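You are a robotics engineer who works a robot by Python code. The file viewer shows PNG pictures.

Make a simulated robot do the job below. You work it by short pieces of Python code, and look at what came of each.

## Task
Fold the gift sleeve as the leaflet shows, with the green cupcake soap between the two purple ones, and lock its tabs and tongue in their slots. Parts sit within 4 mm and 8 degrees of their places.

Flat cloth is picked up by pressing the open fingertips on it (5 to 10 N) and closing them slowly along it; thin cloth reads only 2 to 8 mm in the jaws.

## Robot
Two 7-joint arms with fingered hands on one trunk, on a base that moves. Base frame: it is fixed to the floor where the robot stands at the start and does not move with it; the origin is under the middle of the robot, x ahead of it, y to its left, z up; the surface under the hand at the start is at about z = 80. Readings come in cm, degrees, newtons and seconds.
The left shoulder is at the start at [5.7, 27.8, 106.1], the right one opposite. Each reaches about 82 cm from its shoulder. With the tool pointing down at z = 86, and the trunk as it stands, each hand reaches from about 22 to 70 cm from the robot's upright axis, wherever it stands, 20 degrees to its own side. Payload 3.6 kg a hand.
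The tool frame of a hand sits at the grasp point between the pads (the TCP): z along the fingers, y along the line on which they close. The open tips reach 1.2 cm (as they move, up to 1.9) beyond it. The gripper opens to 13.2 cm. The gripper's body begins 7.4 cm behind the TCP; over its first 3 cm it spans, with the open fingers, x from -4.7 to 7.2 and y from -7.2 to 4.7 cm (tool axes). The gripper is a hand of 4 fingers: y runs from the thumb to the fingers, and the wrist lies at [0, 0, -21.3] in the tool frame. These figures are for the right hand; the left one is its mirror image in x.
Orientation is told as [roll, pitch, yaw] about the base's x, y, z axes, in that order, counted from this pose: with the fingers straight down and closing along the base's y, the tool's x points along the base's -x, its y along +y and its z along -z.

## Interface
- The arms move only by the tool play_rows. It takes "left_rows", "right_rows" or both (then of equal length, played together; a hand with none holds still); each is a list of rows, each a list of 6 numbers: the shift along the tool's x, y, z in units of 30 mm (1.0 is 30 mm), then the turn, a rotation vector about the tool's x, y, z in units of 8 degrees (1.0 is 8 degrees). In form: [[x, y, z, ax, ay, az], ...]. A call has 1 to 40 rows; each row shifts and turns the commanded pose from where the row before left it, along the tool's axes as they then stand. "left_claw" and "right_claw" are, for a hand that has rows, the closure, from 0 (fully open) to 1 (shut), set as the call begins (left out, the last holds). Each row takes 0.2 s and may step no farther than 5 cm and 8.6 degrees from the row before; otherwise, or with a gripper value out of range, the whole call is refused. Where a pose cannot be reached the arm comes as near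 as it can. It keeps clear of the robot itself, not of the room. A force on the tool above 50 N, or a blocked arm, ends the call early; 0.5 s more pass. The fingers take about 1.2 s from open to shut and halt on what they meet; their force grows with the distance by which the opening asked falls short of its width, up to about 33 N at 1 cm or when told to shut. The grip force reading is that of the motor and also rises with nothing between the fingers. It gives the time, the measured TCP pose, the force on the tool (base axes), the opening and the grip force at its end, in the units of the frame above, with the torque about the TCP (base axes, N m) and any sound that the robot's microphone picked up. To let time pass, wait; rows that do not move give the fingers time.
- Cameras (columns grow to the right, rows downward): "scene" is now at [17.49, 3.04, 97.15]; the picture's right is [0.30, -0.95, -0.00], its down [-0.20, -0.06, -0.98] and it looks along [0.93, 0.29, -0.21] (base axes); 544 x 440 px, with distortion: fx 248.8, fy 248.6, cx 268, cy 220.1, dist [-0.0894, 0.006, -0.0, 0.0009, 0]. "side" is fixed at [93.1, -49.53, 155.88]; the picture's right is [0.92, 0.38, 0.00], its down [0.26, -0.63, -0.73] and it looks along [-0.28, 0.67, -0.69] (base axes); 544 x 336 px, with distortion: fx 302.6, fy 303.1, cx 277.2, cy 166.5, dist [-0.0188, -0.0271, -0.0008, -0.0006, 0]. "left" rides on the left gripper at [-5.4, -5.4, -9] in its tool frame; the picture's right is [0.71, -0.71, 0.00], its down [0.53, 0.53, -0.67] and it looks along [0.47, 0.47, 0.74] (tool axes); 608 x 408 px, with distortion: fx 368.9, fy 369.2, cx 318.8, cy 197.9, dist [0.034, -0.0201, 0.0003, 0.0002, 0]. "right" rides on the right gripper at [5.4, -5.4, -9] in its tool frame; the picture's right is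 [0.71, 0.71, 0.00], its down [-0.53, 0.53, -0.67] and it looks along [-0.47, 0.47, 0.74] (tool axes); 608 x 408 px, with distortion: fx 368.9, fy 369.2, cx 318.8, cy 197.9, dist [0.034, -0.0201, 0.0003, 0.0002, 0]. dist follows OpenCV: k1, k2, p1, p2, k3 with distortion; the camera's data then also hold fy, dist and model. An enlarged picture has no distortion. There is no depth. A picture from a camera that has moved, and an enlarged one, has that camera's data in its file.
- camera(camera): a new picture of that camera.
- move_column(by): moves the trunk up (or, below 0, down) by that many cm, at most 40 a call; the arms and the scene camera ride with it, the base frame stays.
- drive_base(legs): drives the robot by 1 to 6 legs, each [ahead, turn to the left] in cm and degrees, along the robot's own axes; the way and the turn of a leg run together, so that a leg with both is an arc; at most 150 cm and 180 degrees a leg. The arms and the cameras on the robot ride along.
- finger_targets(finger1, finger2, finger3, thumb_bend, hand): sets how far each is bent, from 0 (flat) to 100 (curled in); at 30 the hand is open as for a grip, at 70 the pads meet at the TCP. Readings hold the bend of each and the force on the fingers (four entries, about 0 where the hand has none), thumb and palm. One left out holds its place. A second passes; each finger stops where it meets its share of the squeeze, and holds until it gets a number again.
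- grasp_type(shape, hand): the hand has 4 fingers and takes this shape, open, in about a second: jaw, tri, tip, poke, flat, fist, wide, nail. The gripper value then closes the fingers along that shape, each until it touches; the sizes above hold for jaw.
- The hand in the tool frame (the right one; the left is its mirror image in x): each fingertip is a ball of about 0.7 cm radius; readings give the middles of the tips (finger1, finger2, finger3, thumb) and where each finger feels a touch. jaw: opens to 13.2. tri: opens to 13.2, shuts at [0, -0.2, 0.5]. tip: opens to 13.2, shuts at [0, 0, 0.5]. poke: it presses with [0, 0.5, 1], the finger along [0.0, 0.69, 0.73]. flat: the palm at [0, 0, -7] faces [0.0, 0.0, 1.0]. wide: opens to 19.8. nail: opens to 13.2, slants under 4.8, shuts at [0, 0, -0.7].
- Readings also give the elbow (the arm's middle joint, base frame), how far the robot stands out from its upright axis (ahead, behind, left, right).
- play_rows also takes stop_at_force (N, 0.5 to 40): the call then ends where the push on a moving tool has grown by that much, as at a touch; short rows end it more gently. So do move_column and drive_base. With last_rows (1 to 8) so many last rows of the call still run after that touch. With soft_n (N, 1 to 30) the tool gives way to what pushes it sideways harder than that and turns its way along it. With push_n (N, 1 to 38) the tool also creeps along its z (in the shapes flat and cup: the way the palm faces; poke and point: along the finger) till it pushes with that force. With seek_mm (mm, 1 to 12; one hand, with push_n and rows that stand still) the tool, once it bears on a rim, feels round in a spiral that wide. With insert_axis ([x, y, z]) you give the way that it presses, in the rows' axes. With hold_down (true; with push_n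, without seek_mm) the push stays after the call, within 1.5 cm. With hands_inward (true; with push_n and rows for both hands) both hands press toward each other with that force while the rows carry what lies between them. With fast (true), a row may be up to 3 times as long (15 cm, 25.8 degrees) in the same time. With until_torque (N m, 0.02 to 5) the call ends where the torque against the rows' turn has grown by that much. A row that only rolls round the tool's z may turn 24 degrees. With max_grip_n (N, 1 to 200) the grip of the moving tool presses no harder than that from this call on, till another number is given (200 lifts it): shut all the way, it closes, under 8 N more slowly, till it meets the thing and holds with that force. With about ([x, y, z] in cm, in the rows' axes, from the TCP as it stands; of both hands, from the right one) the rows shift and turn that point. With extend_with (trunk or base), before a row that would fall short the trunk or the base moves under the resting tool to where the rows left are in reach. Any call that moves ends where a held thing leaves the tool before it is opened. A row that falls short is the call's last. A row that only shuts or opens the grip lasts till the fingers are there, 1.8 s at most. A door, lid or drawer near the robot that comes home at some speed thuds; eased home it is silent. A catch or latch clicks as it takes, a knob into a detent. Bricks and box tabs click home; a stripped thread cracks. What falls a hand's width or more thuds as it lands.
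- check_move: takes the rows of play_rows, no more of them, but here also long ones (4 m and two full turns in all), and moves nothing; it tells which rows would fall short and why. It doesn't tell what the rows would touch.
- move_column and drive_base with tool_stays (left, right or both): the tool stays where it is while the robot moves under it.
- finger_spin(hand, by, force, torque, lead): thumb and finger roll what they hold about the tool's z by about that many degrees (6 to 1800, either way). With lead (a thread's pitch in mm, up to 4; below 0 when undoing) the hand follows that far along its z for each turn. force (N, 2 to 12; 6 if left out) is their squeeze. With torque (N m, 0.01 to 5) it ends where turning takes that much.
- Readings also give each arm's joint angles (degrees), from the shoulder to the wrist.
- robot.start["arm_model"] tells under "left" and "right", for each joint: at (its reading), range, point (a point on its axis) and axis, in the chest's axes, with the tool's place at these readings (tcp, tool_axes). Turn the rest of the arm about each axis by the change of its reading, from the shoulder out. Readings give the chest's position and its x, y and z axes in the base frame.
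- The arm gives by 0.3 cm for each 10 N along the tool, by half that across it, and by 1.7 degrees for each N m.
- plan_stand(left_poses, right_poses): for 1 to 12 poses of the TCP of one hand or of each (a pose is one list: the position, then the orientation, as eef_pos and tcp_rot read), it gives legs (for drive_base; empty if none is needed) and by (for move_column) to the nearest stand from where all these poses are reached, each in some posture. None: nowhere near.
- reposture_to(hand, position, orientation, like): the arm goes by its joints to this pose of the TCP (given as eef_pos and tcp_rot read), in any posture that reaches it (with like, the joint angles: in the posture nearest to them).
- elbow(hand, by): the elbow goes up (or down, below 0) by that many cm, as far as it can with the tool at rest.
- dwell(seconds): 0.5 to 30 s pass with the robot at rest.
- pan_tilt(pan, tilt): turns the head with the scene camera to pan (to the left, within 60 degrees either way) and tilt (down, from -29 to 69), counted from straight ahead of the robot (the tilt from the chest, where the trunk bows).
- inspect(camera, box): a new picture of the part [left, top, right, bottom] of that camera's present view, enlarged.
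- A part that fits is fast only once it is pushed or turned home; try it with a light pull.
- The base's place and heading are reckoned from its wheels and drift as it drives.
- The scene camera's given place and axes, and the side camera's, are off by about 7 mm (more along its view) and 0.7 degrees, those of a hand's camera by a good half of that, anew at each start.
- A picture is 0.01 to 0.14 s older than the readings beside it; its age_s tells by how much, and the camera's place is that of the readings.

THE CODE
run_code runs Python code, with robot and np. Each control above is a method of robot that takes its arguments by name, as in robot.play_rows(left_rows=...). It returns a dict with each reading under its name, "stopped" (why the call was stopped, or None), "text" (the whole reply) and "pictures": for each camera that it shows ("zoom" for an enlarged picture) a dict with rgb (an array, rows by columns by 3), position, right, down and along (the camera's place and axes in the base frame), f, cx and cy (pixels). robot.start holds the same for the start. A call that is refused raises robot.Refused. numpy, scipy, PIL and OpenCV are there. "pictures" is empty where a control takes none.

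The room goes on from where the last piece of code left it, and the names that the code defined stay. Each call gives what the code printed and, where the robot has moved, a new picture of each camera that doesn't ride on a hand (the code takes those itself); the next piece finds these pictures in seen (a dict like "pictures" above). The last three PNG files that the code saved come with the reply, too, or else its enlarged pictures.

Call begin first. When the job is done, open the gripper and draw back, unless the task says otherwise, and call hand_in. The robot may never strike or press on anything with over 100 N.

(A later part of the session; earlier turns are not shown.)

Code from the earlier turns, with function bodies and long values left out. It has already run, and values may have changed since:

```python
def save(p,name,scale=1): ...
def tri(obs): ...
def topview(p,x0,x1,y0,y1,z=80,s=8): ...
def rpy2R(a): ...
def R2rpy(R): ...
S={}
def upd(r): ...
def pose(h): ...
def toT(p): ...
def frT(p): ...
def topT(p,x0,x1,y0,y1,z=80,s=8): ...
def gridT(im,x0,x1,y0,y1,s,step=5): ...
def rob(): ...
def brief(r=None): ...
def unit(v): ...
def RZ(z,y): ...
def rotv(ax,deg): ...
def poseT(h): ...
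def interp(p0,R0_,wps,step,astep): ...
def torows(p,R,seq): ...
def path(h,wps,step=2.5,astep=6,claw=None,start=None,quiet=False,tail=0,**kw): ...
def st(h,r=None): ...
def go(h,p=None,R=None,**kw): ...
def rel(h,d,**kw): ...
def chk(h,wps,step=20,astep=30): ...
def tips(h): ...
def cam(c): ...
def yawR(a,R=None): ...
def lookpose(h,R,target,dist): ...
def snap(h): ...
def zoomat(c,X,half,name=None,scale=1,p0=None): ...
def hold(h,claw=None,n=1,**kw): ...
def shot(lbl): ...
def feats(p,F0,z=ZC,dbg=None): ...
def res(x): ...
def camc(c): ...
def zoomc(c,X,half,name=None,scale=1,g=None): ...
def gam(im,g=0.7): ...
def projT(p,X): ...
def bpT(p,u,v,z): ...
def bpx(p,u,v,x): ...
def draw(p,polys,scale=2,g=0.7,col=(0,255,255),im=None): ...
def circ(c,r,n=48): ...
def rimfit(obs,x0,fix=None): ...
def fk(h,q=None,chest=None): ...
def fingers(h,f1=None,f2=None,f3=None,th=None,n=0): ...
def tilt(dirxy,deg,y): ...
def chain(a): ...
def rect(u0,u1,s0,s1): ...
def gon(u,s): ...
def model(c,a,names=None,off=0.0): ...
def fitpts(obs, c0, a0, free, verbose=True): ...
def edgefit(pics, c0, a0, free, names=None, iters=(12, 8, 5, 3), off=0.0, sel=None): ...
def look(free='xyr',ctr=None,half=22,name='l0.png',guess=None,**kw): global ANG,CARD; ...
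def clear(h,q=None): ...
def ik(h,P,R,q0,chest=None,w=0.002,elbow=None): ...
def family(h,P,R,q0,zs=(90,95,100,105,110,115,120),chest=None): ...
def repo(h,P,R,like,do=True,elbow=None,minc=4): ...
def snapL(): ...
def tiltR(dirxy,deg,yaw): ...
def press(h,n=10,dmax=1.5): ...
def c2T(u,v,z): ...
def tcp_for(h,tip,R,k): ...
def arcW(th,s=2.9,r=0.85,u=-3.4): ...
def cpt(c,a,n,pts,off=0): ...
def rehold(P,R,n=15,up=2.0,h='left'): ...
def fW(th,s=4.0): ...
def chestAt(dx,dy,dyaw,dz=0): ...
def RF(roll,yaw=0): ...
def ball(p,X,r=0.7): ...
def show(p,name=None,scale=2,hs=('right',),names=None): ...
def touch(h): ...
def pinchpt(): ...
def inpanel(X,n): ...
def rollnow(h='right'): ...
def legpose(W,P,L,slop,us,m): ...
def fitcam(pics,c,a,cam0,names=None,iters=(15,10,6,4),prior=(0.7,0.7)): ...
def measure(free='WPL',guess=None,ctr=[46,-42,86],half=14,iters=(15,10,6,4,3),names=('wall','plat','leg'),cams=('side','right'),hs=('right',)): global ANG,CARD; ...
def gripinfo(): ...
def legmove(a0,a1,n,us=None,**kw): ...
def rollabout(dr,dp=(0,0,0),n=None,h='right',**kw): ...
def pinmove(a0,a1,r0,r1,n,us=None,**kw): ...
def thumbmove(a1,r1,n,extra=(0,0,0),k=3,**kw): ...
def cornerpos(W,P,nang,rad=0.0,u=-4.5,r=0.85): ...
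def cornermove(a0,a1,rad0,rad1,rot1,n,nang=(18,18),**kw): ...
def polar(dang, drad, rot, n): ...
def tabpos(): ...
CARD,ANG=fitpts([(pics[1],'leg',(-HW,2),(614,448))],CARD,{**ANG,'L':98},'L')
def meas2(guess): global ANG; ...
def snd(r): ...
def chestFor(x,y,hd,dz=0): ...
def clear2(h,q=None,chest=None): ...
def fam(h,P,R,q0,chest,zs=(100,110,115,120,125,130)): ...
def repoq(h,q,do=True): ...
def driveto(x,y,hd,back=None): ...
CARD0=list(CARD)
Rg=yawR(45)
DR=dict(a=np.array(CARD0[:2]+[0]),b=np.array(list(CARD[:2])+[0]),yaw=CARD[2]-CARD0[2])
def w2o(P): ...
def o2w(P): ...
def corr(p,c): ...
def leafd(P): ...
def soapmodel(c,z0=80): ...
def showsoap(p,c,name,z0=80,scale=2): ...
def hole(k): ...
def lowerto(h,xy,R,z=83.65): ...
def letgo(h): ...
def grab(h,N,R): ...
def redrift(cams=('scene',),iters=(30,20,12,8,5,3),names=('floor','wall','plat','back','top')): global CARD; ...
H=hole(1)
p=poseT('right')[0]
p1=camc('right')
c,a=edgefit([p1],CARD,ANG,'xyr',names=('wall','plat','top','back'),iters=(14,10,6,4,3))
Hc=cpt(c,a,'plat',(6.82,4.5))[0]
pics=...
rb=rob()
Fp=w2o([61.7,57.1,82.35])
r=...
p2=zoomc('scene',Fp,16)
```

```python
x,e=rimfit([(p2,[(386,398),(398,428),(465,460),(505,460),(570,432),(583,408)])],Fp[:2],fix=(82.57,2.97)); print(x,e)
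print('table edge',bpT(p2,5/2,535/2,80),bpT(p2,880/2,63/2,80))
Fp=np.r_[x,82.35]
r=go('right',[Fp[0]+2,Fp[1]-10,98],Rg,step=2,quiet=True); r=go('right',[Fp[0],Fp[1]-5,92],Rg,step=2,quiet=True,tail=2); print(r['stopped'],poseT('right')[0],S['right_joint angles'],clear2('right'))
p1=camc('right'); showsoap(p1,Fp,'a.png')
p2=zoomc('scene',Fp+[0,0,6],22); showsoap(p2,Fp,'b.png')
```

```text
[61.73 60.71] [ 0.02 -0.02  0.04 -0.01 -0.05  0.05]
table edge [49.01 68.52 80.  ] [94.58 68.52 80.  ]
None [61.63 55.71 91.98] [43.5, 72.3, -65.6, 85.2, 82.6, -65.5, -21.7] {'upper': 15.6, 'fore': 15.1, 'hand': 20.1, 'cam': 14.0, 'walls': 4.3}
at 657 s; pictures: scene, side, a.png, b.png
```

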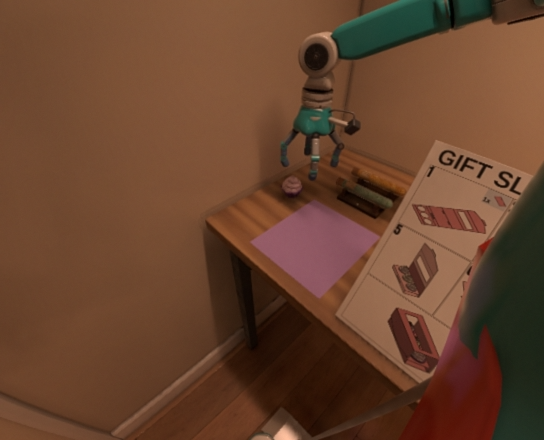

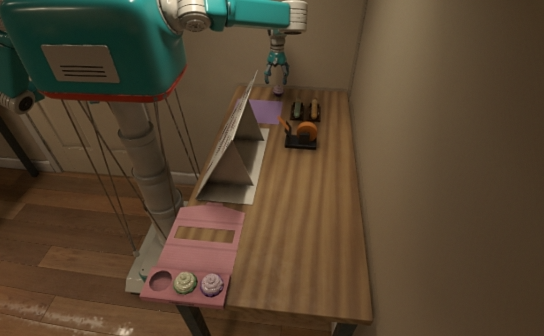

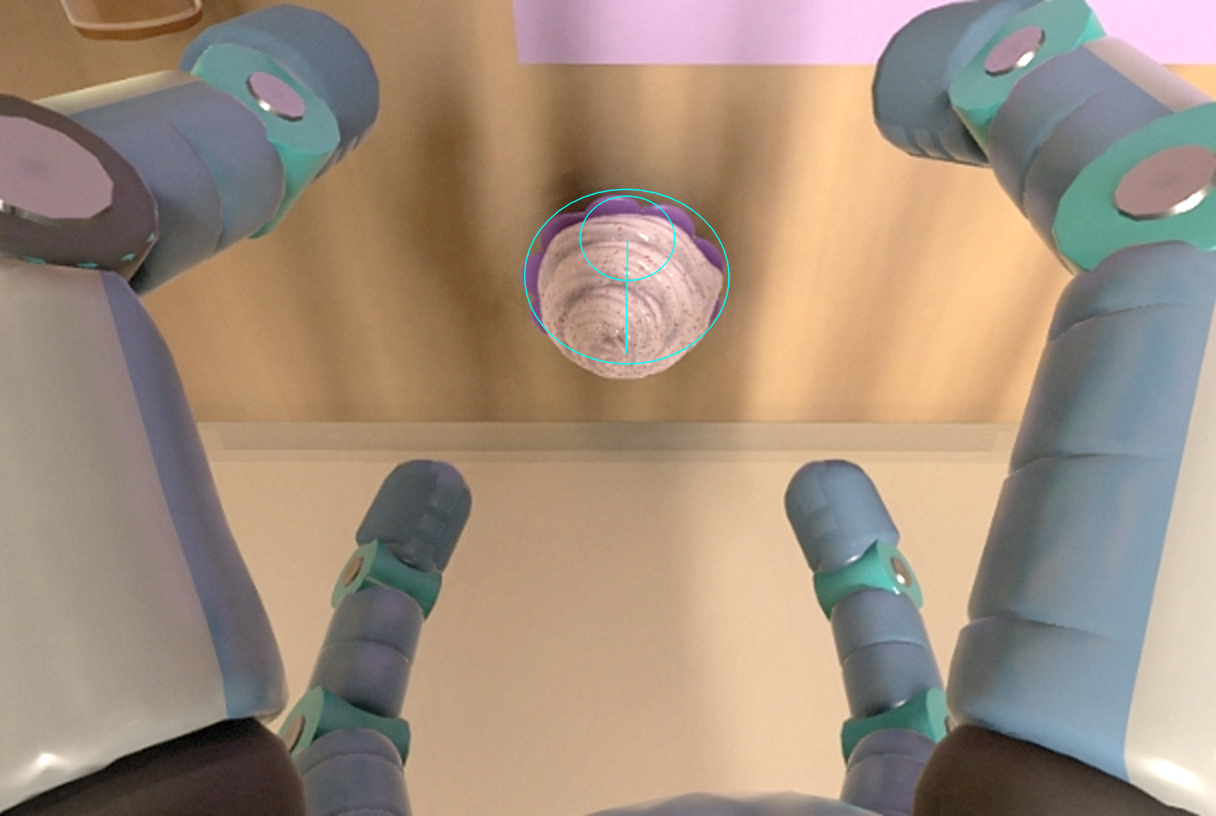

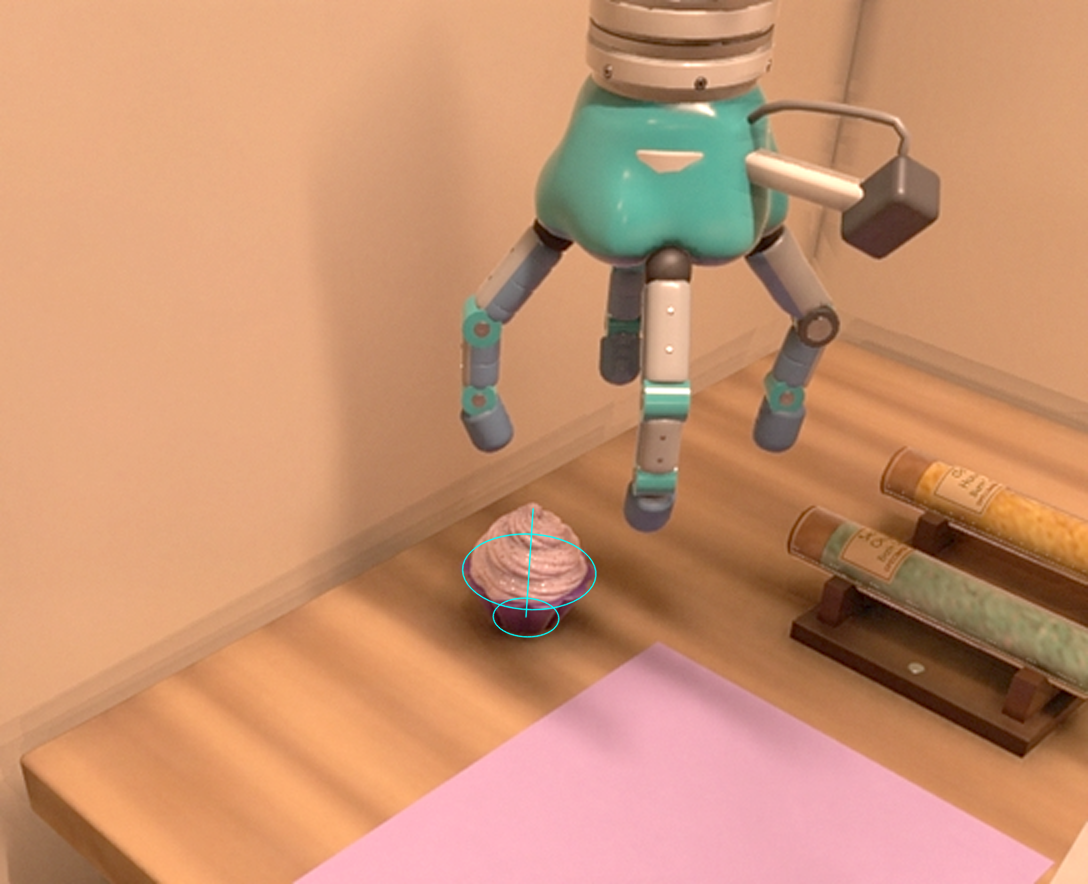

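```python
Fp=np.array([61.75,60.88,82.35])
if grab('right',Fp,Rg):
    r=rel('right',[0,0,2],step=0.5,tail=3); print(toT(S['right_mean force']),S['right_joint angles'],clear2('right'))
p1=camc('right'); showsoap(p1,Fp,'a.png',82)
p2=zoomc('scene',Fp+[0,0,3],12); showsoap(p2,Fp,'b.png',82)
```

```text
None [61.88 60.93 82.33] [-0.58  0.19 -0.3 ]
0.45 7.27 [0.0, 0.0, 0.0, 0.0, 0.0, 0.0] [-0.1   0.16  0.09]
0.52 6.37 [0.1, 0.0, 0.0, 0.1, 0.0, 0.0] [0.31 0.21 0.13]
0.58 5.32 [0.1, 0.0, 0.0, 0.0, 0.0, 0.0] [-0.12  0.21 -0.11]
0.62 4.84 [0.1, 0.0, 0.0, 0.0, 0.1, 0.0] [ 0.05  0.02 -0.25]
0.66 4.67 [3.0, 3.3, 2.8, 0.1, 2.7, 0.1] [-0.07  0.07  0.26]
0.7 4.68 [2.9, 3.1, 2.8, 0.1, 2.7, 0.0] [-0.3  -0.02  0.01]
  >> right_touch: [[2.48, 0.0, 0.26], [-0.08, 2.64, 0.25], [-2.51, -0.01, 0.24], [-0.05, -2.75, -0.12]]
right p [61.86 60.91 84.42] z [ 0. -0. -1.] y [-0.71  0.71 -0.  ] F [ 0.36 -0.21 -1.3 ] w 4.68 ff [2.8, 3.2, 2.7, 0.0, 2.7, 0.0]
[-0.37  0.08 -0.36] [45.9, 54.6, -68.2, 56.2, 83.2, -61.6, -34.5] {'upper': 9.5, 'fore': 10.8, 'hand': 25.3, 'cam': 20.4, 'walls': -0.9}
at 669 s; pictures: scene, side, a.png, b.png
```

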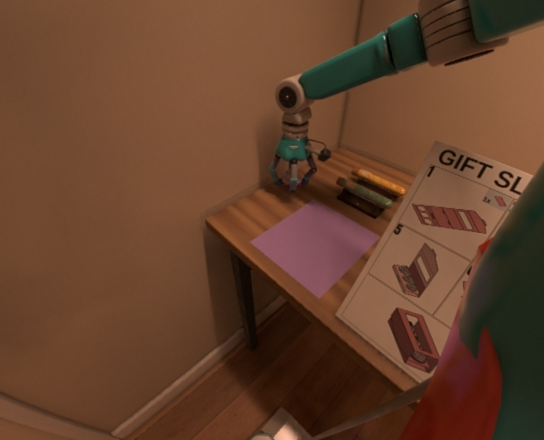

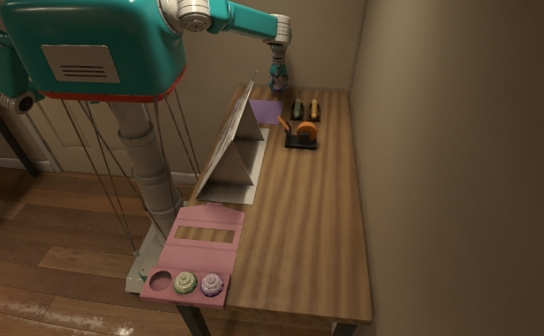

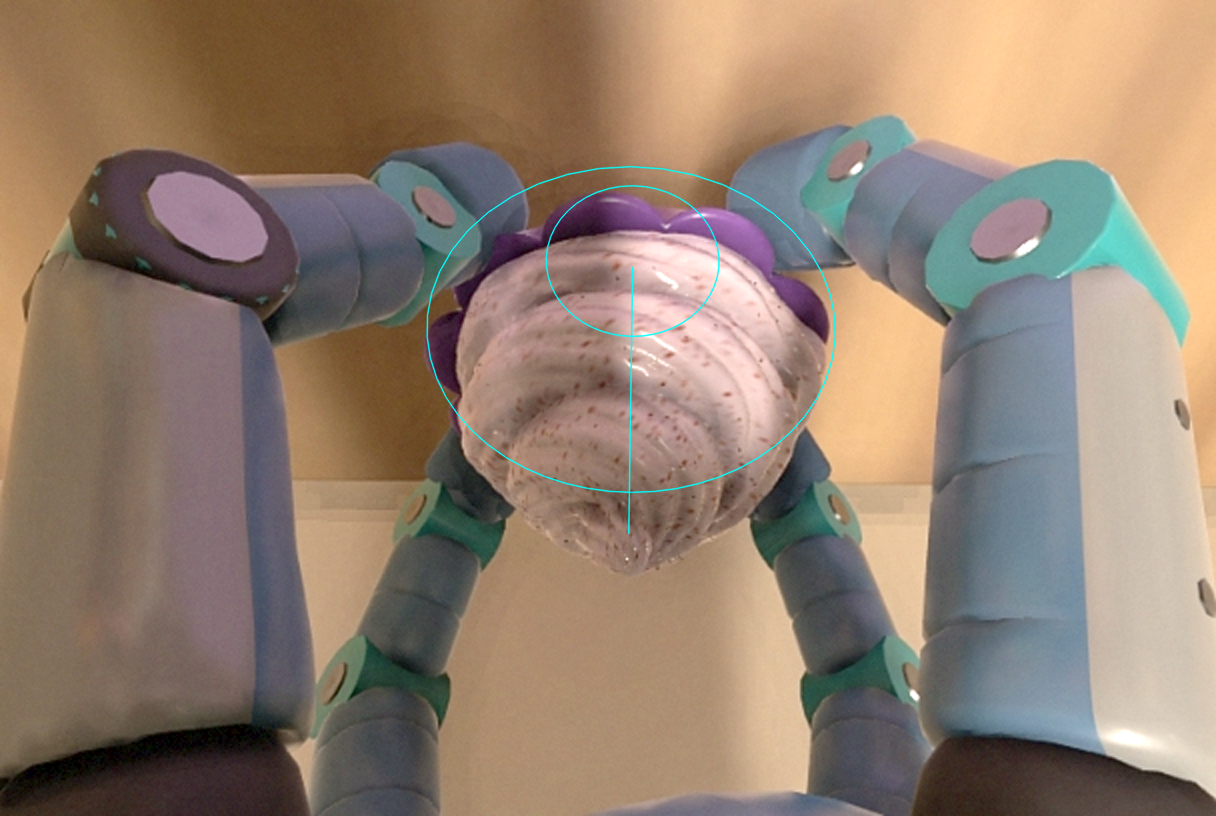

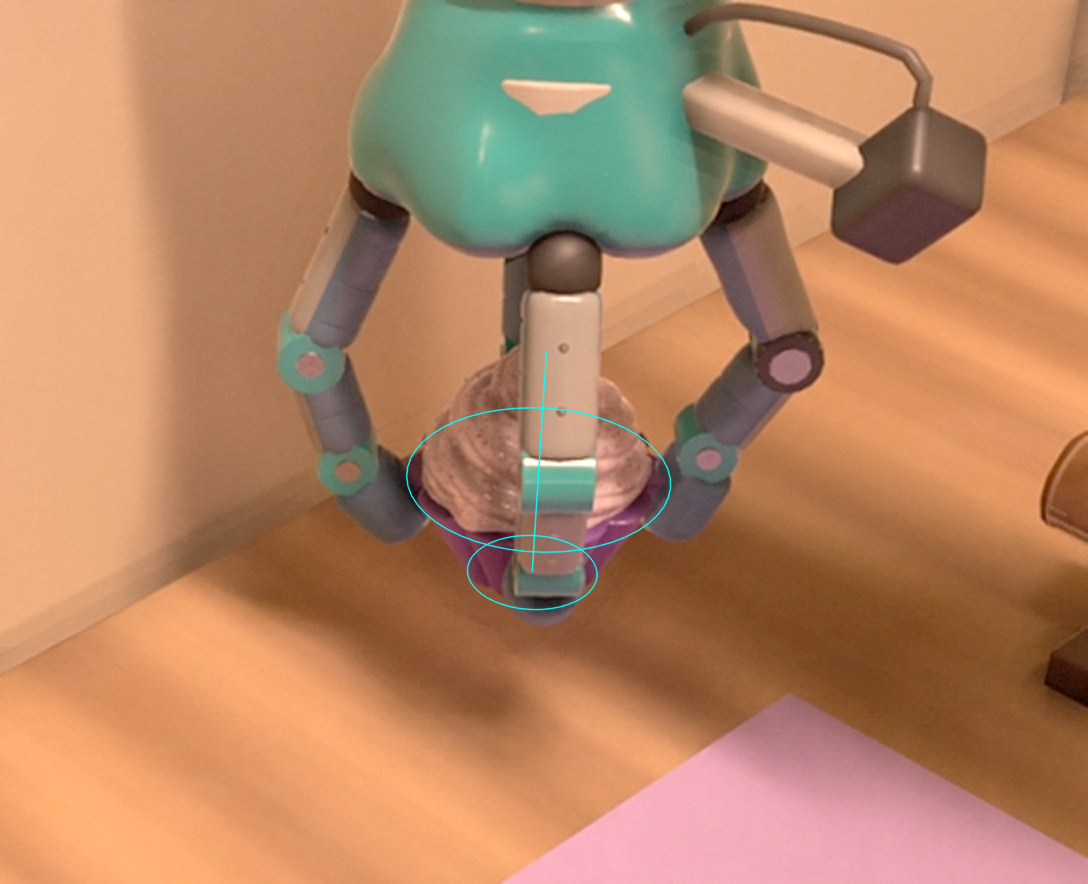

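```python
r=go('right',[62,57,95],Rg,step=1.5,quiet=True); r=go('right',[76,47,103],Rg,step=2,quiet=True,tail=2); print(r['stopped'],S['right_grip_width'],S['right_finger forces'],clear2('right'))
rb=rob(); cs=[min(v for k,v in clear2('right',None,chestFor(rb[0]+(11-y)*.02,y,rb[2])).items() if k!='walls') for y in range(-70,20,10)]; print(cs)
if min(cs)>8:
    r=upd(robot.drive_base(legs=[[-45,0]])); print(r['stopped'],rob(),snd(r),S['right_grip_width'],S['right_finger forces'])
    upd(robot.pan_tilt(pan=-55,tilt=55))
```

```text
None 4.64 [2.2, 3.1, 2.1, 0.0, 2.5, 0.0] {'upper': 21.0, 'fore': 24.9, 'hand': 20.1, 'cam': 19.1, 'walls': 13.1}
[26.6, 19.7, 15.5, 15.0, 14.9, 14.8, 14.8, 15.1, 18.7]
None [ 15.38 -34.23  91.3 ] [] 4.65 [2.0, 3.0, 2.3, 0.0, 2.3, 0.0]
at 678 s; pictures: scene, side
```

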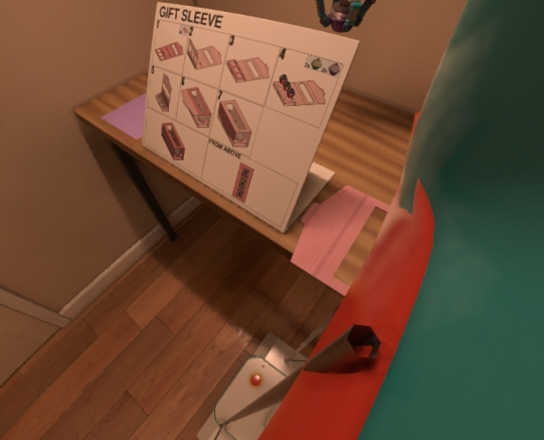

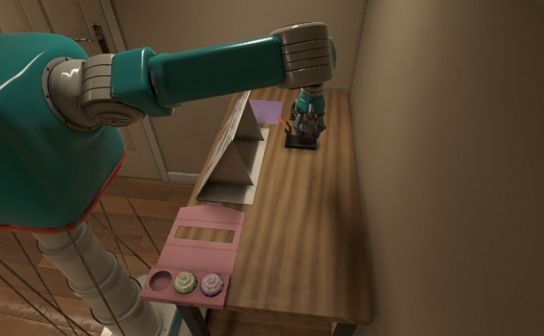

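```python
r=upd(robot.drive_base(legs=[[-39,0]])); print(r['stopped'],rob(),snd(r),S['right_grip_width'],S['right_finger forces'])
upd(robot.pan_tilt(pan=-50,tilt=45))
r=go('right',[72,-37,93],Rg,step=2,quiet=True,tail=2)
pics=measure('xyr',names=('floor','wall','plat','back','top'),cams=('scene',),ctr=[49,-36,82],half=18,iters=(40,30,20,12,8,5,3),hs=())
```

```text
None [ 16.89 -73.8   91.2 ] [] 4.61 [2.0, 2.9, 2.4, 0.0, 2.2, 0.1]
fit [ 48.89 -44.22   0.18] {'W': 92.1, 'P': 87.1, 'L': 90.0, 'Z': 0.0} n 367 med 0.49
at 684 s; pictures: scene, side, l0.png
```

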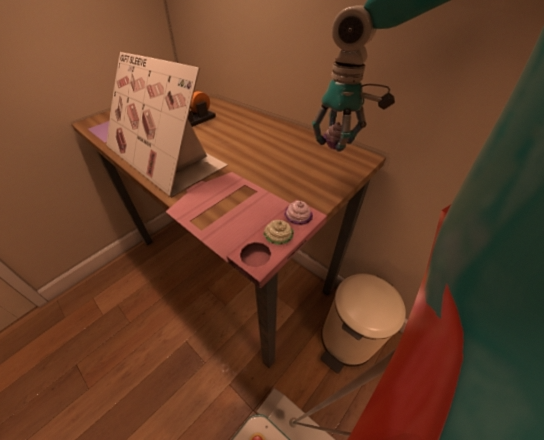

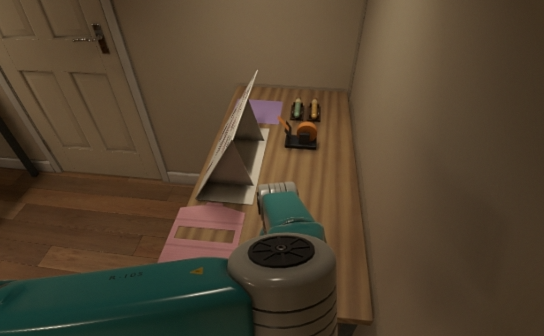

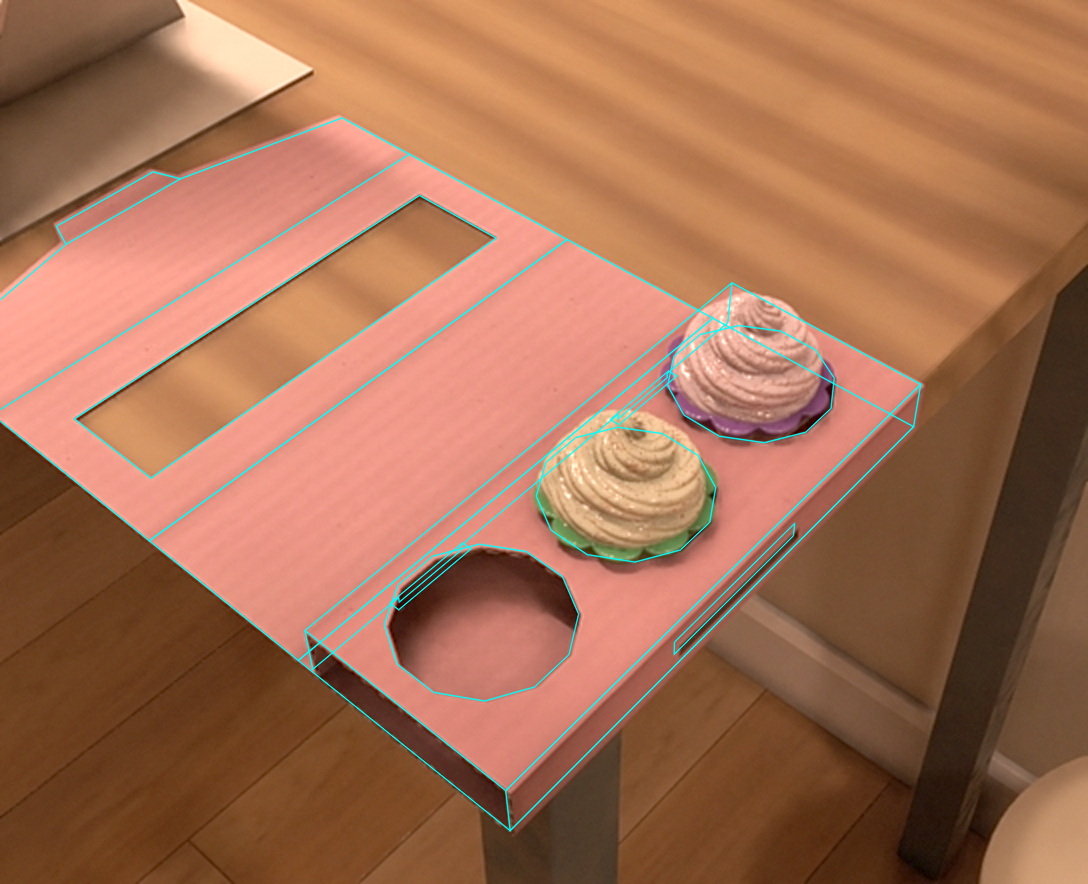

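```python
DR.update(b=np.array(list(CARD[:2])+[0]),yaw=CARD[2]-CARD0[2])
H=hole(-1); print(H)
r=go('right',[H[0]+6,H[1]+3,92],Rg,step=2,quiet=True)
r=go('right',[H[0],H[1],90],Rg,step=1.5,tail=3,quiet=True); print(r['stopped'],poseT('right')[0],S['right_joint angles'],clear2('right'))
lowerto('right',H[:2]+[0.1,-0.1],Rg,83.8)
p=poseT('right')[0]
p1=camc('right'); c,a=edgefit([p1],CARD,ANG,'xyr',names=('wall','plat','top','back'),iters=(14,10,6,4,3)); Hc=cpt(c,a,'plat',(-6.82,4.5))[0]; print(Hc)
save(draw(p1,model(c,a)+soapmodel(Hc,p[2]-2.2),2),'a.png')
p2=zoomc('scene',H,9); showsoap(p2,H,'b.png',z0=p[2]-2.3)
```

```text
[ 42.06 -39.66  82.21]
None [ 41.99 -39.72  90.25] [41.8, 58.2, -70.1, 117.8, 58.4, -76.7, 24.9] {'upper': 38.0, 'fore': 28.4, 'hand': 25.1, 'cam': 36.8, 'walls': 22.1}
None [ 42.16 -39.98  83.81] [-0.03 -0.01 -0.77]
fit [ 48.81 -44.07   0.06] {'W': 92.1, 'P': 87.1, 'L': 90.0, 'Z': 0.0} n 175 med 0.48
[ 41.98 -39.5   82.21]
at 694 s; pictures: scene, side, a.png, b.png
```

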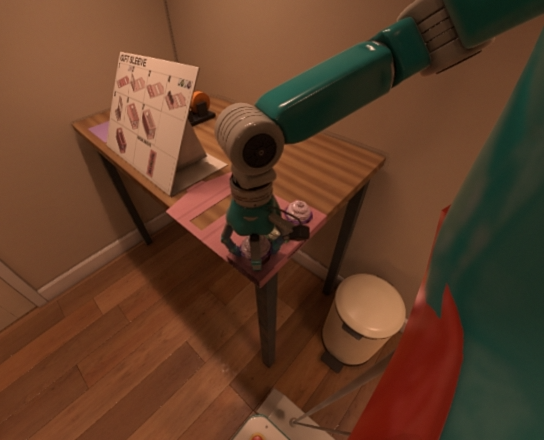

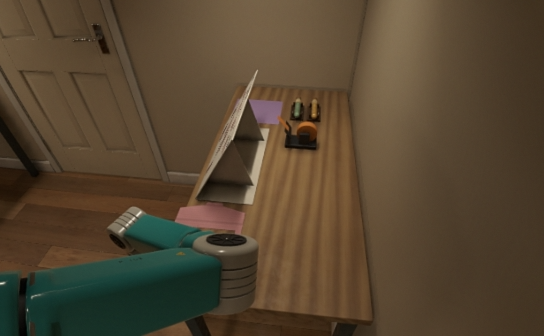

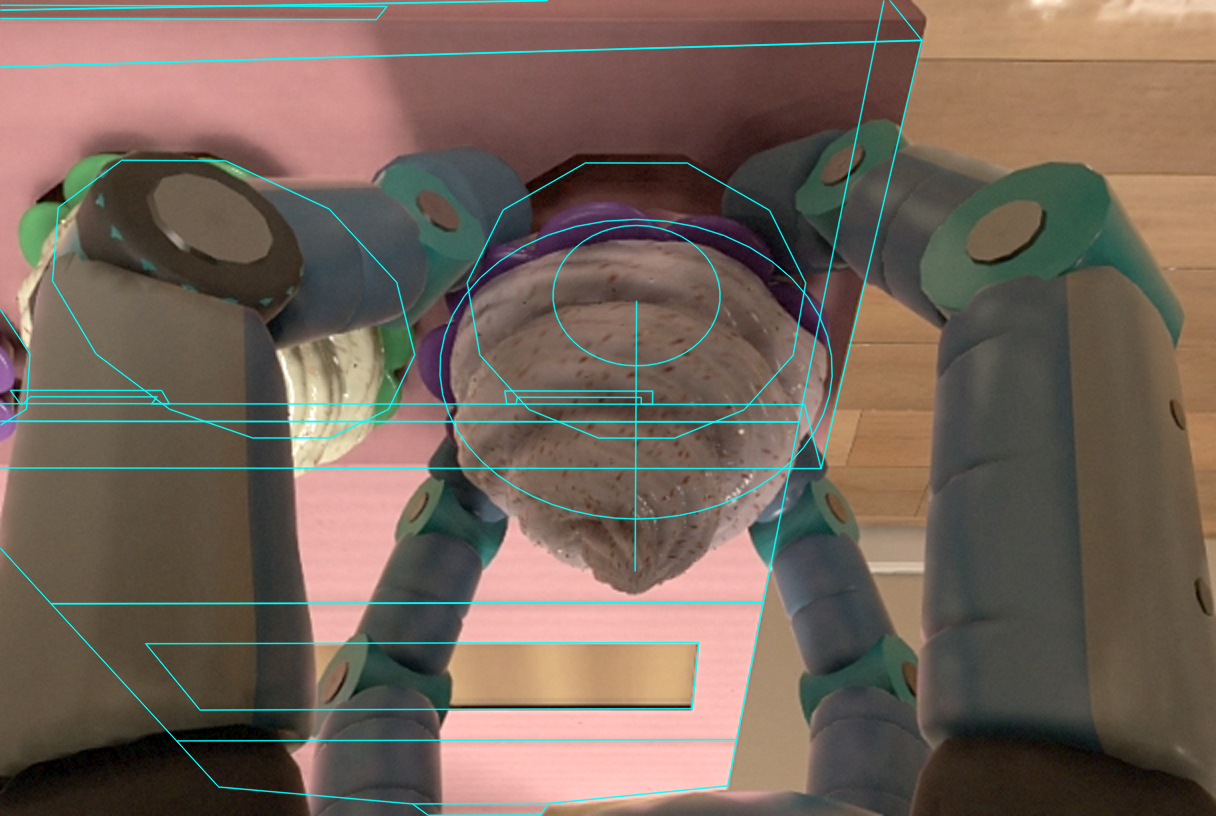

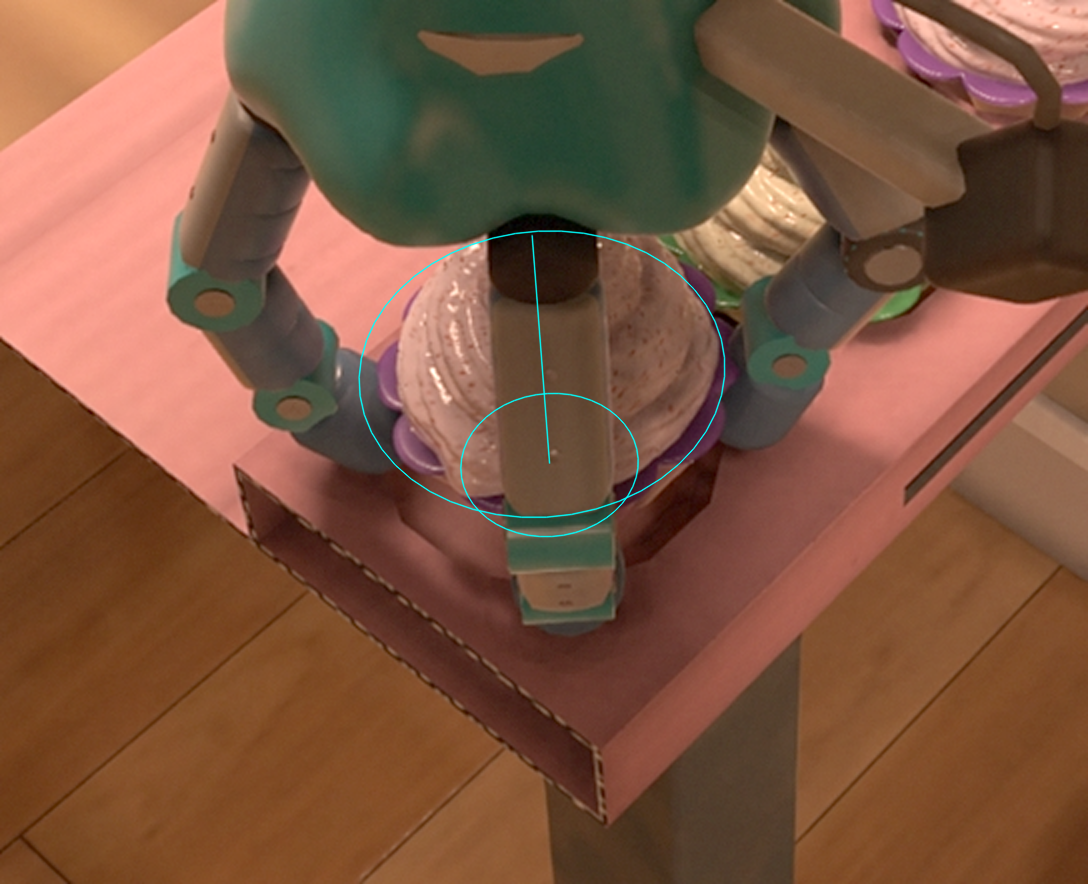

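```python
r=go('right',[42.16,-39.9,83.55],Rg,step=0.2,tail=2,quiet=True); print(poseT('right')[0],toT(S['right_mean force']))
letgo('right')
r=rel('right',[0,0,8],step=1,tail=2,quiet=True)
Rv=rotv([1,0,0],-20)@Rg
print(Rv@unit([-.47,.47,.74]))
views=[]
for k in(-1,0,1):
    Hk=hole(k); p=np.array([Hk[0],Hk[1],106.0])-Rv@[5.4,-5.4,-9]
    r=go('right',p,Rv,step=2,claw=0.0,tail=2,quiet=True); print(r['stopped'],poseT('right')[0])
    z=zoomc('right',Hk,7); views.append(z)
    c,a=edgefit([z],CARD,ANG,'xyr',names=('plat','back'),iters=(12,8,5,3),sel=lambda n,q:(n!='plat' or abs(q[0])>10.5))
    save(draw(z,model(c,a,('plat',))+soapmodel(cpt(c,a,'plat',(6.82*k,4.5))[0],80.15),2),f'v{k+1}.png')
```

```text
[ 42.16 -39.82  83.64] [0.14 0.55 0.21]
0.62 4.96 [0.4, 0.3, 0.2, 0.0, 0.5, 0.1] [] None
0.595 5.29 [0.4, 0.2, 0.3, 0.1, 0.7, 0.0] [] None
0.57 5.64 [1.0, 0.7, 0.2, 0.0, 1.2, 0.1] [] None
0.545 5.63 [2.1, 1.0, 1.1, 0.0, 1.0, 0.0] [] None
0.52 6.18 [0.4, 0.2, 0.1, 0.0, 0.2, 0.1] [] None
0.49 6.56 [1.0, 0.1, 0.3, 0.0, 0.0, 0.0] [] None
0.45 7.23 [3.4, 0.0, 0.0, 0.0, 0.0, 0.0] [] None
0.4 7.92 [2.6, 0.1, 0.0, 0.0, 0.0, 0.0] [] None
[-0.    0.37 -0.93]
None [ 42.12 -35.41  95.08]
numpy/_core/fromnumeric.py:3860: RuntimeWarning: Mean of empty slice.
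  return _methods._mean(a, axis=axis, dtype=dtype,
numpy/_core/_methods.py:144: RuntimeWarning: invalid value encountered in scalar divide
  ret = ret.dtype.type(ret / rcount)
fit [ 48.8  -24.35   0.03] {'W': 92.1, 'P': 87.1, 'L': 90.0, 'Z': 0.0} n 0 med nan
None [ 48.8  -35.6   94.89]
fit [ 48.89 -44.22   0.18] {'W': 92.1, 'P': 87.1, 'L': 90.0, 'Z': 0.0} n 0 med nan
None [ 55.83 -35.63  94.94]
fit [ 48.91 -32.86   0.58] {'W': 92.1, 'P': 87.1, 'L': 90.0, 'Z': 0.0} n 0 med nan
at 709 s; pictures: scene, side, v0.png, v1.png, v2.png
```

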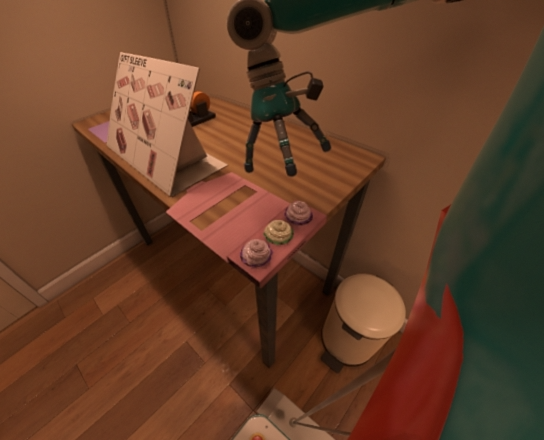

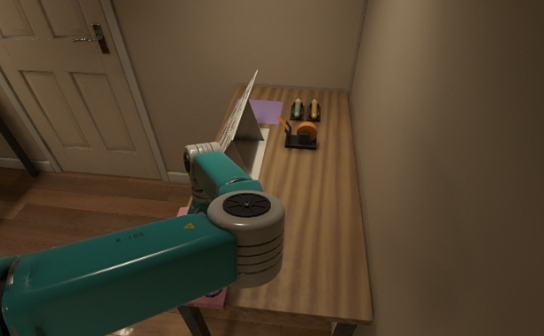

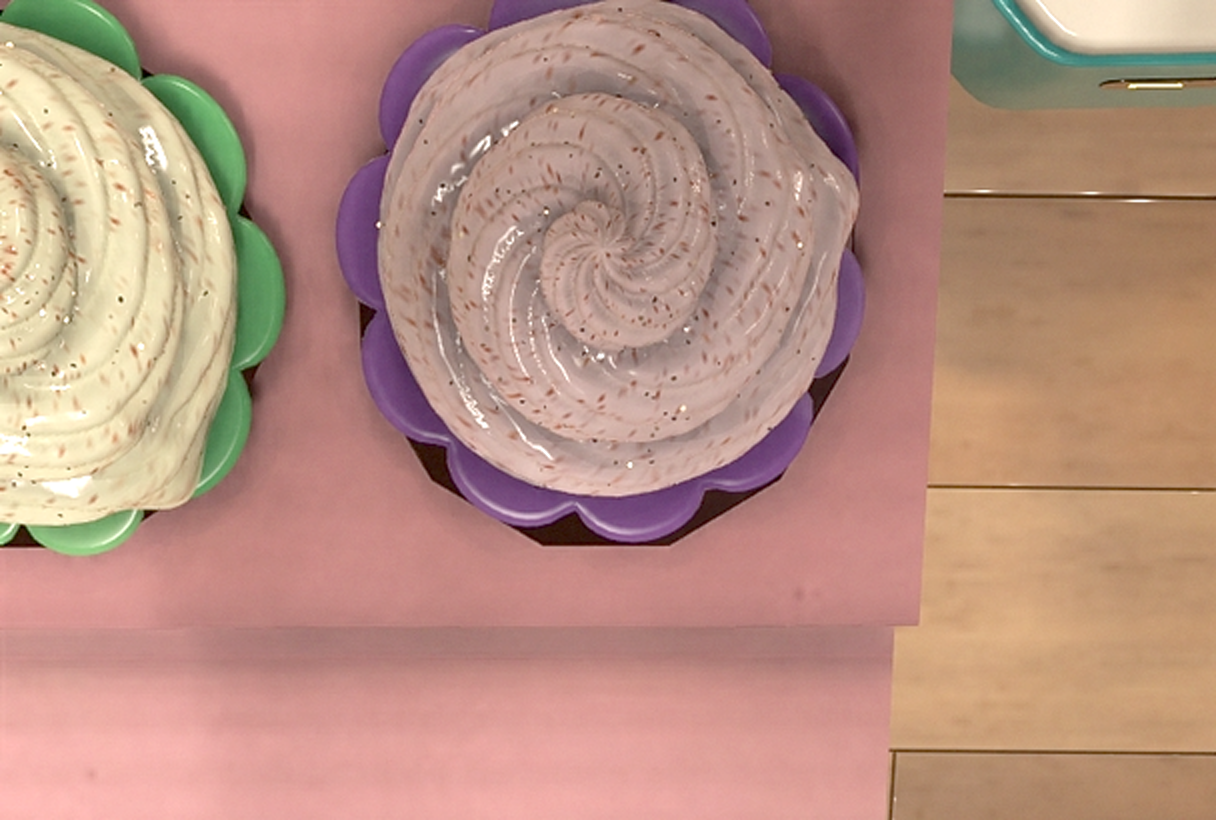

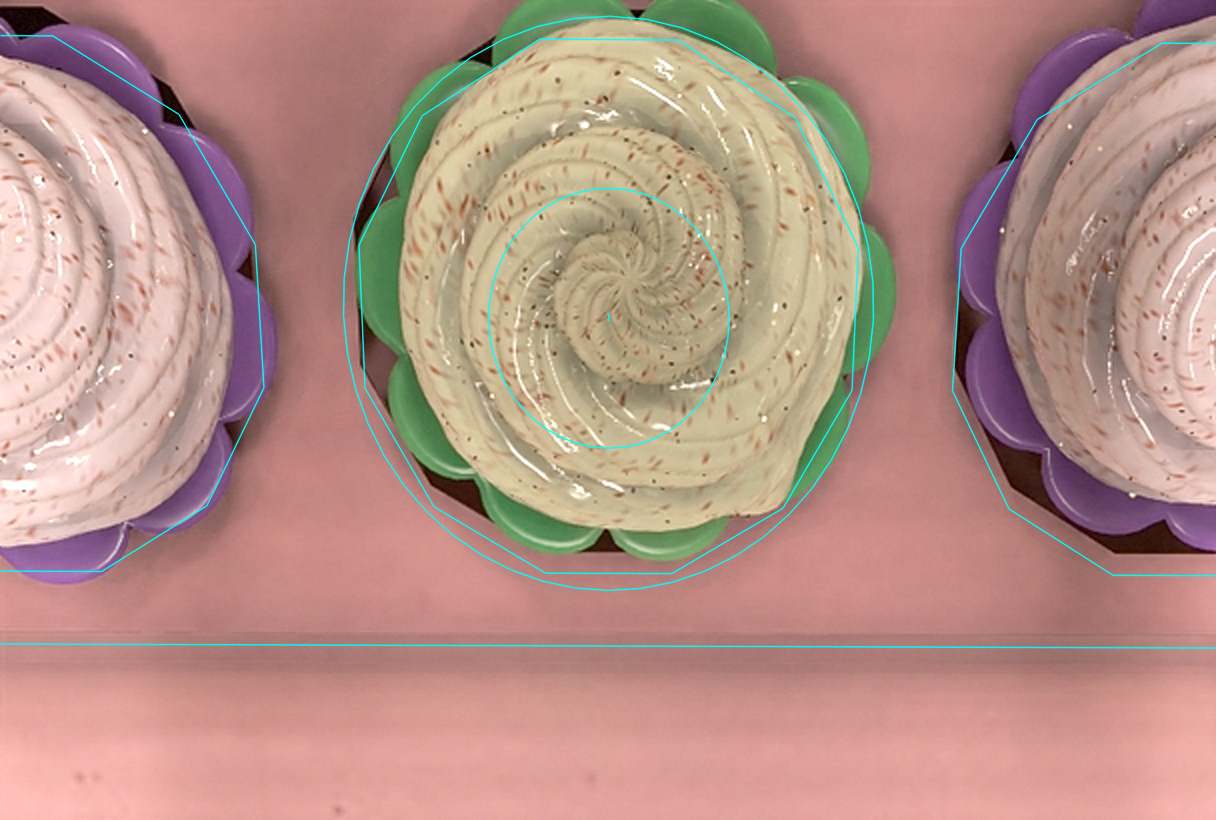

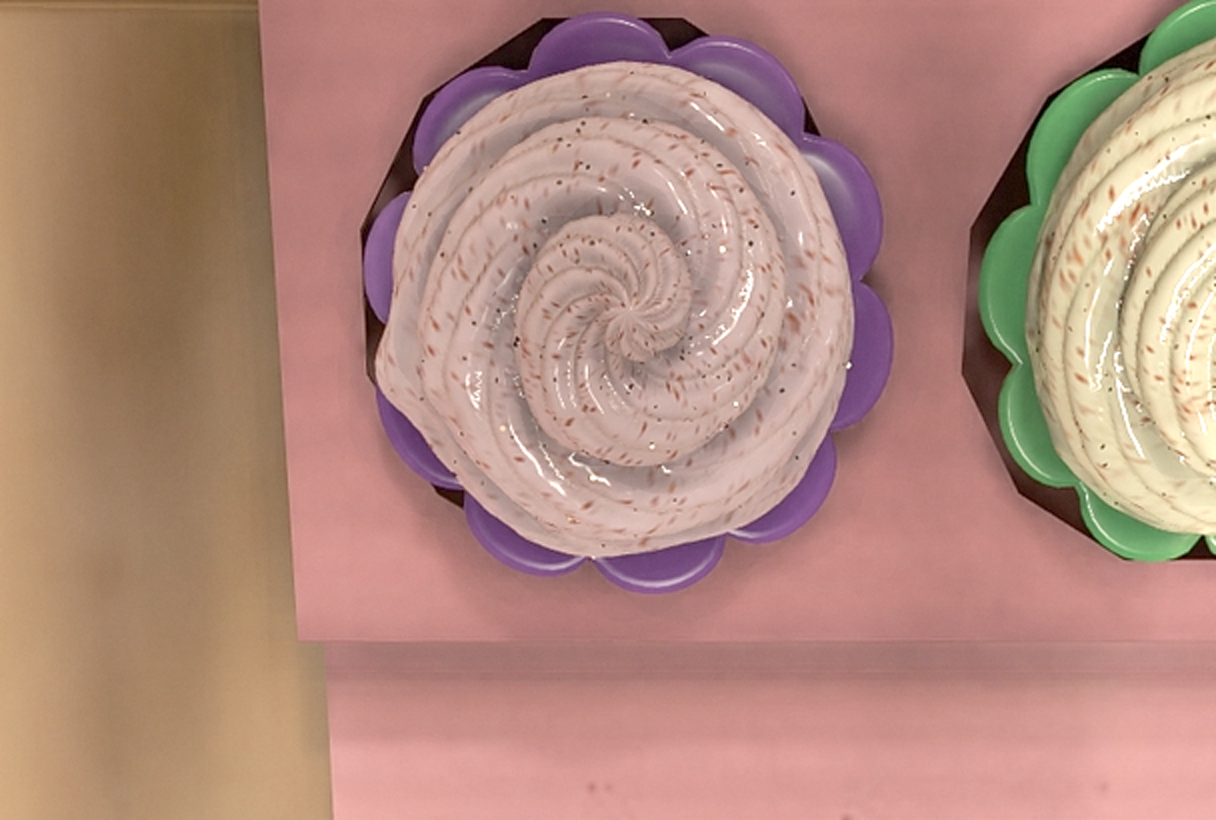

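```python
r=go('right',[47,-37,108],Rg,step=3,quiet=True,tail=1); print(r['stopped'],S['right_joint angles'],toT(S['right_elbow']))
pics=measure('xyrWP',names=('floor','wall','plat','back','top'),cams=('scene',),ctr=[49,-36,82],half=16,iters=(10,8,5,3),hs=())
rb=rob()
for hd in (100,110,120,130): print(hd,clear2('right',None,chestFor(rb[0],rb[1],hd)))
driveto(-7,-45,0,back=False)
upd(robot.pan_tilt(pan=0,tilt=45)); brief()
```

```text
None [55.4, 75.6, -56.0, 126.1, 85.6, -87.6, 17.9] [ 71.13 -52.89 130.84]
fit [ 48.87 -44.2    0.21] {'W': 90.3, 'P': 88.9, 'L': 90.0, 'Z': 0.0} n 358 med 0.29
100 {'upper': 37.0, 'fore': 31.3, 'hand': 23.4, 'cam': 34.2, 'walls': 22.4}
110 {'upper': 29.7, 'fore': 29.4, 'hand': 25.5, 'cam': 34.0, 'walls': 28.1}
120 {'upper': 24.9, 'fore': 26.4, 'hand': 30.1, 'cam': 36.2, 'walls': 35.3}
130 {'upper': 23.9, 'fore': 25.4, 'hand': 36.2, 'cam': 40.1, 'walls': 43.6}
legs [[0.0, 38.5], [37.4, 0.0], [0.0, -129.7]]
None [ -7.36 -38.96  -2.  ] []
left T [26.54 -7.66 82.41] rot [1.4, 17.2, 162.4] F [ 0.58 -0.17 -0.5 ] w 0.02 elbow [ -6.83   2.96 102.91] q [-9.3, 26.5, -9.4, 109.7, -148.9, 78.9, 71.4]
right T [ 27.59 -70.94 108.04] rot [0.1, -0.1, -31.2] F [ 0.31 -0.72 -0.3 ] w 13.14 elbow [ 10.2  -94.34 130.78] q [55.2, 75.9, -55.9, 126.0, 85.9, -87.6, 17.2]
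at 722 s; pictures: scene, side, l0.png
```

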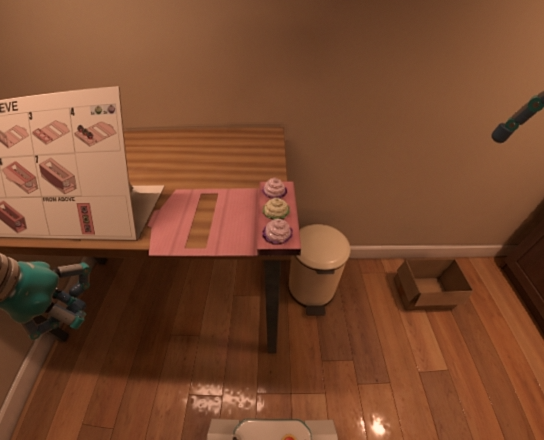

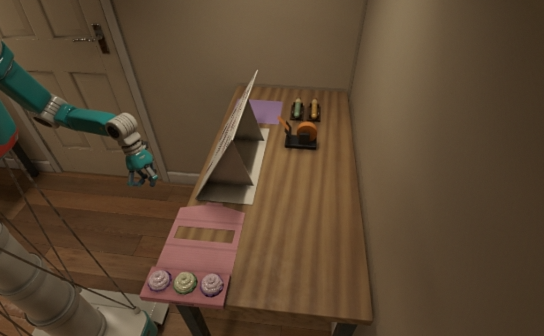

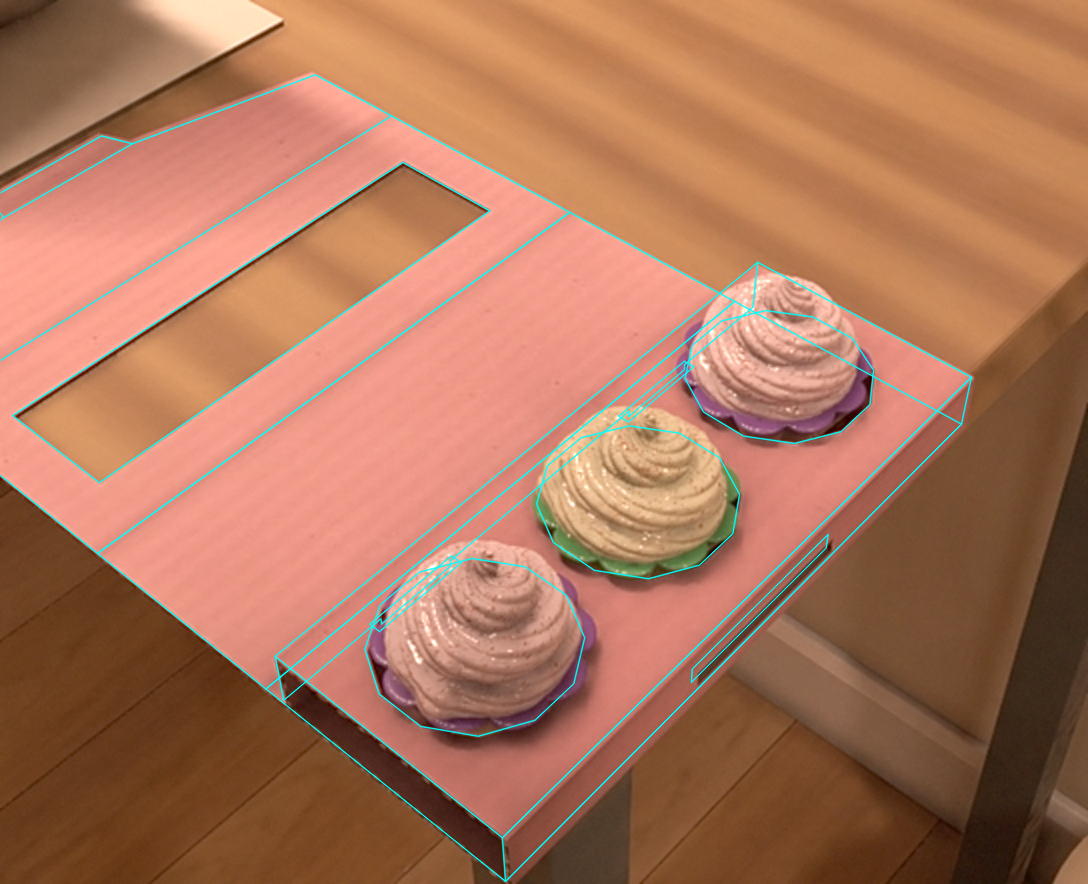

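```python
ANG.update(W=90.5,P=88.8,L=90.7)
z=zoomc('scene',[48,-33,82],22)
x,_=None,None
c=bpT(cam('scene'),298,254,80.1); print(c)
best=None
CARD=[c[0]+10.62,c[1],-1.0]
pics=measure('xyr',names=('floor','wall','plat','back','top','front'),cams=('scene',),ctr=[48,-32,82],half=20,iters=(30,20,12,8,5,3),hs=())
DR.update(b=np.array(list(CARD[:2])+[0]),yaw=CARD[2]-CARD0[2]); print(rob())
```

```text
[ 37.58 -45.83  80.1 ]
fit [ 48.46 -45.7   -1.39] {'W': 90.5, 'P': 88.8, 'L': 90.7, 'Z': 0.0} n 408 med 0.5
[ -6.77 -38.81  -1.6 ]
at 722 s; pictures: l0.png
```

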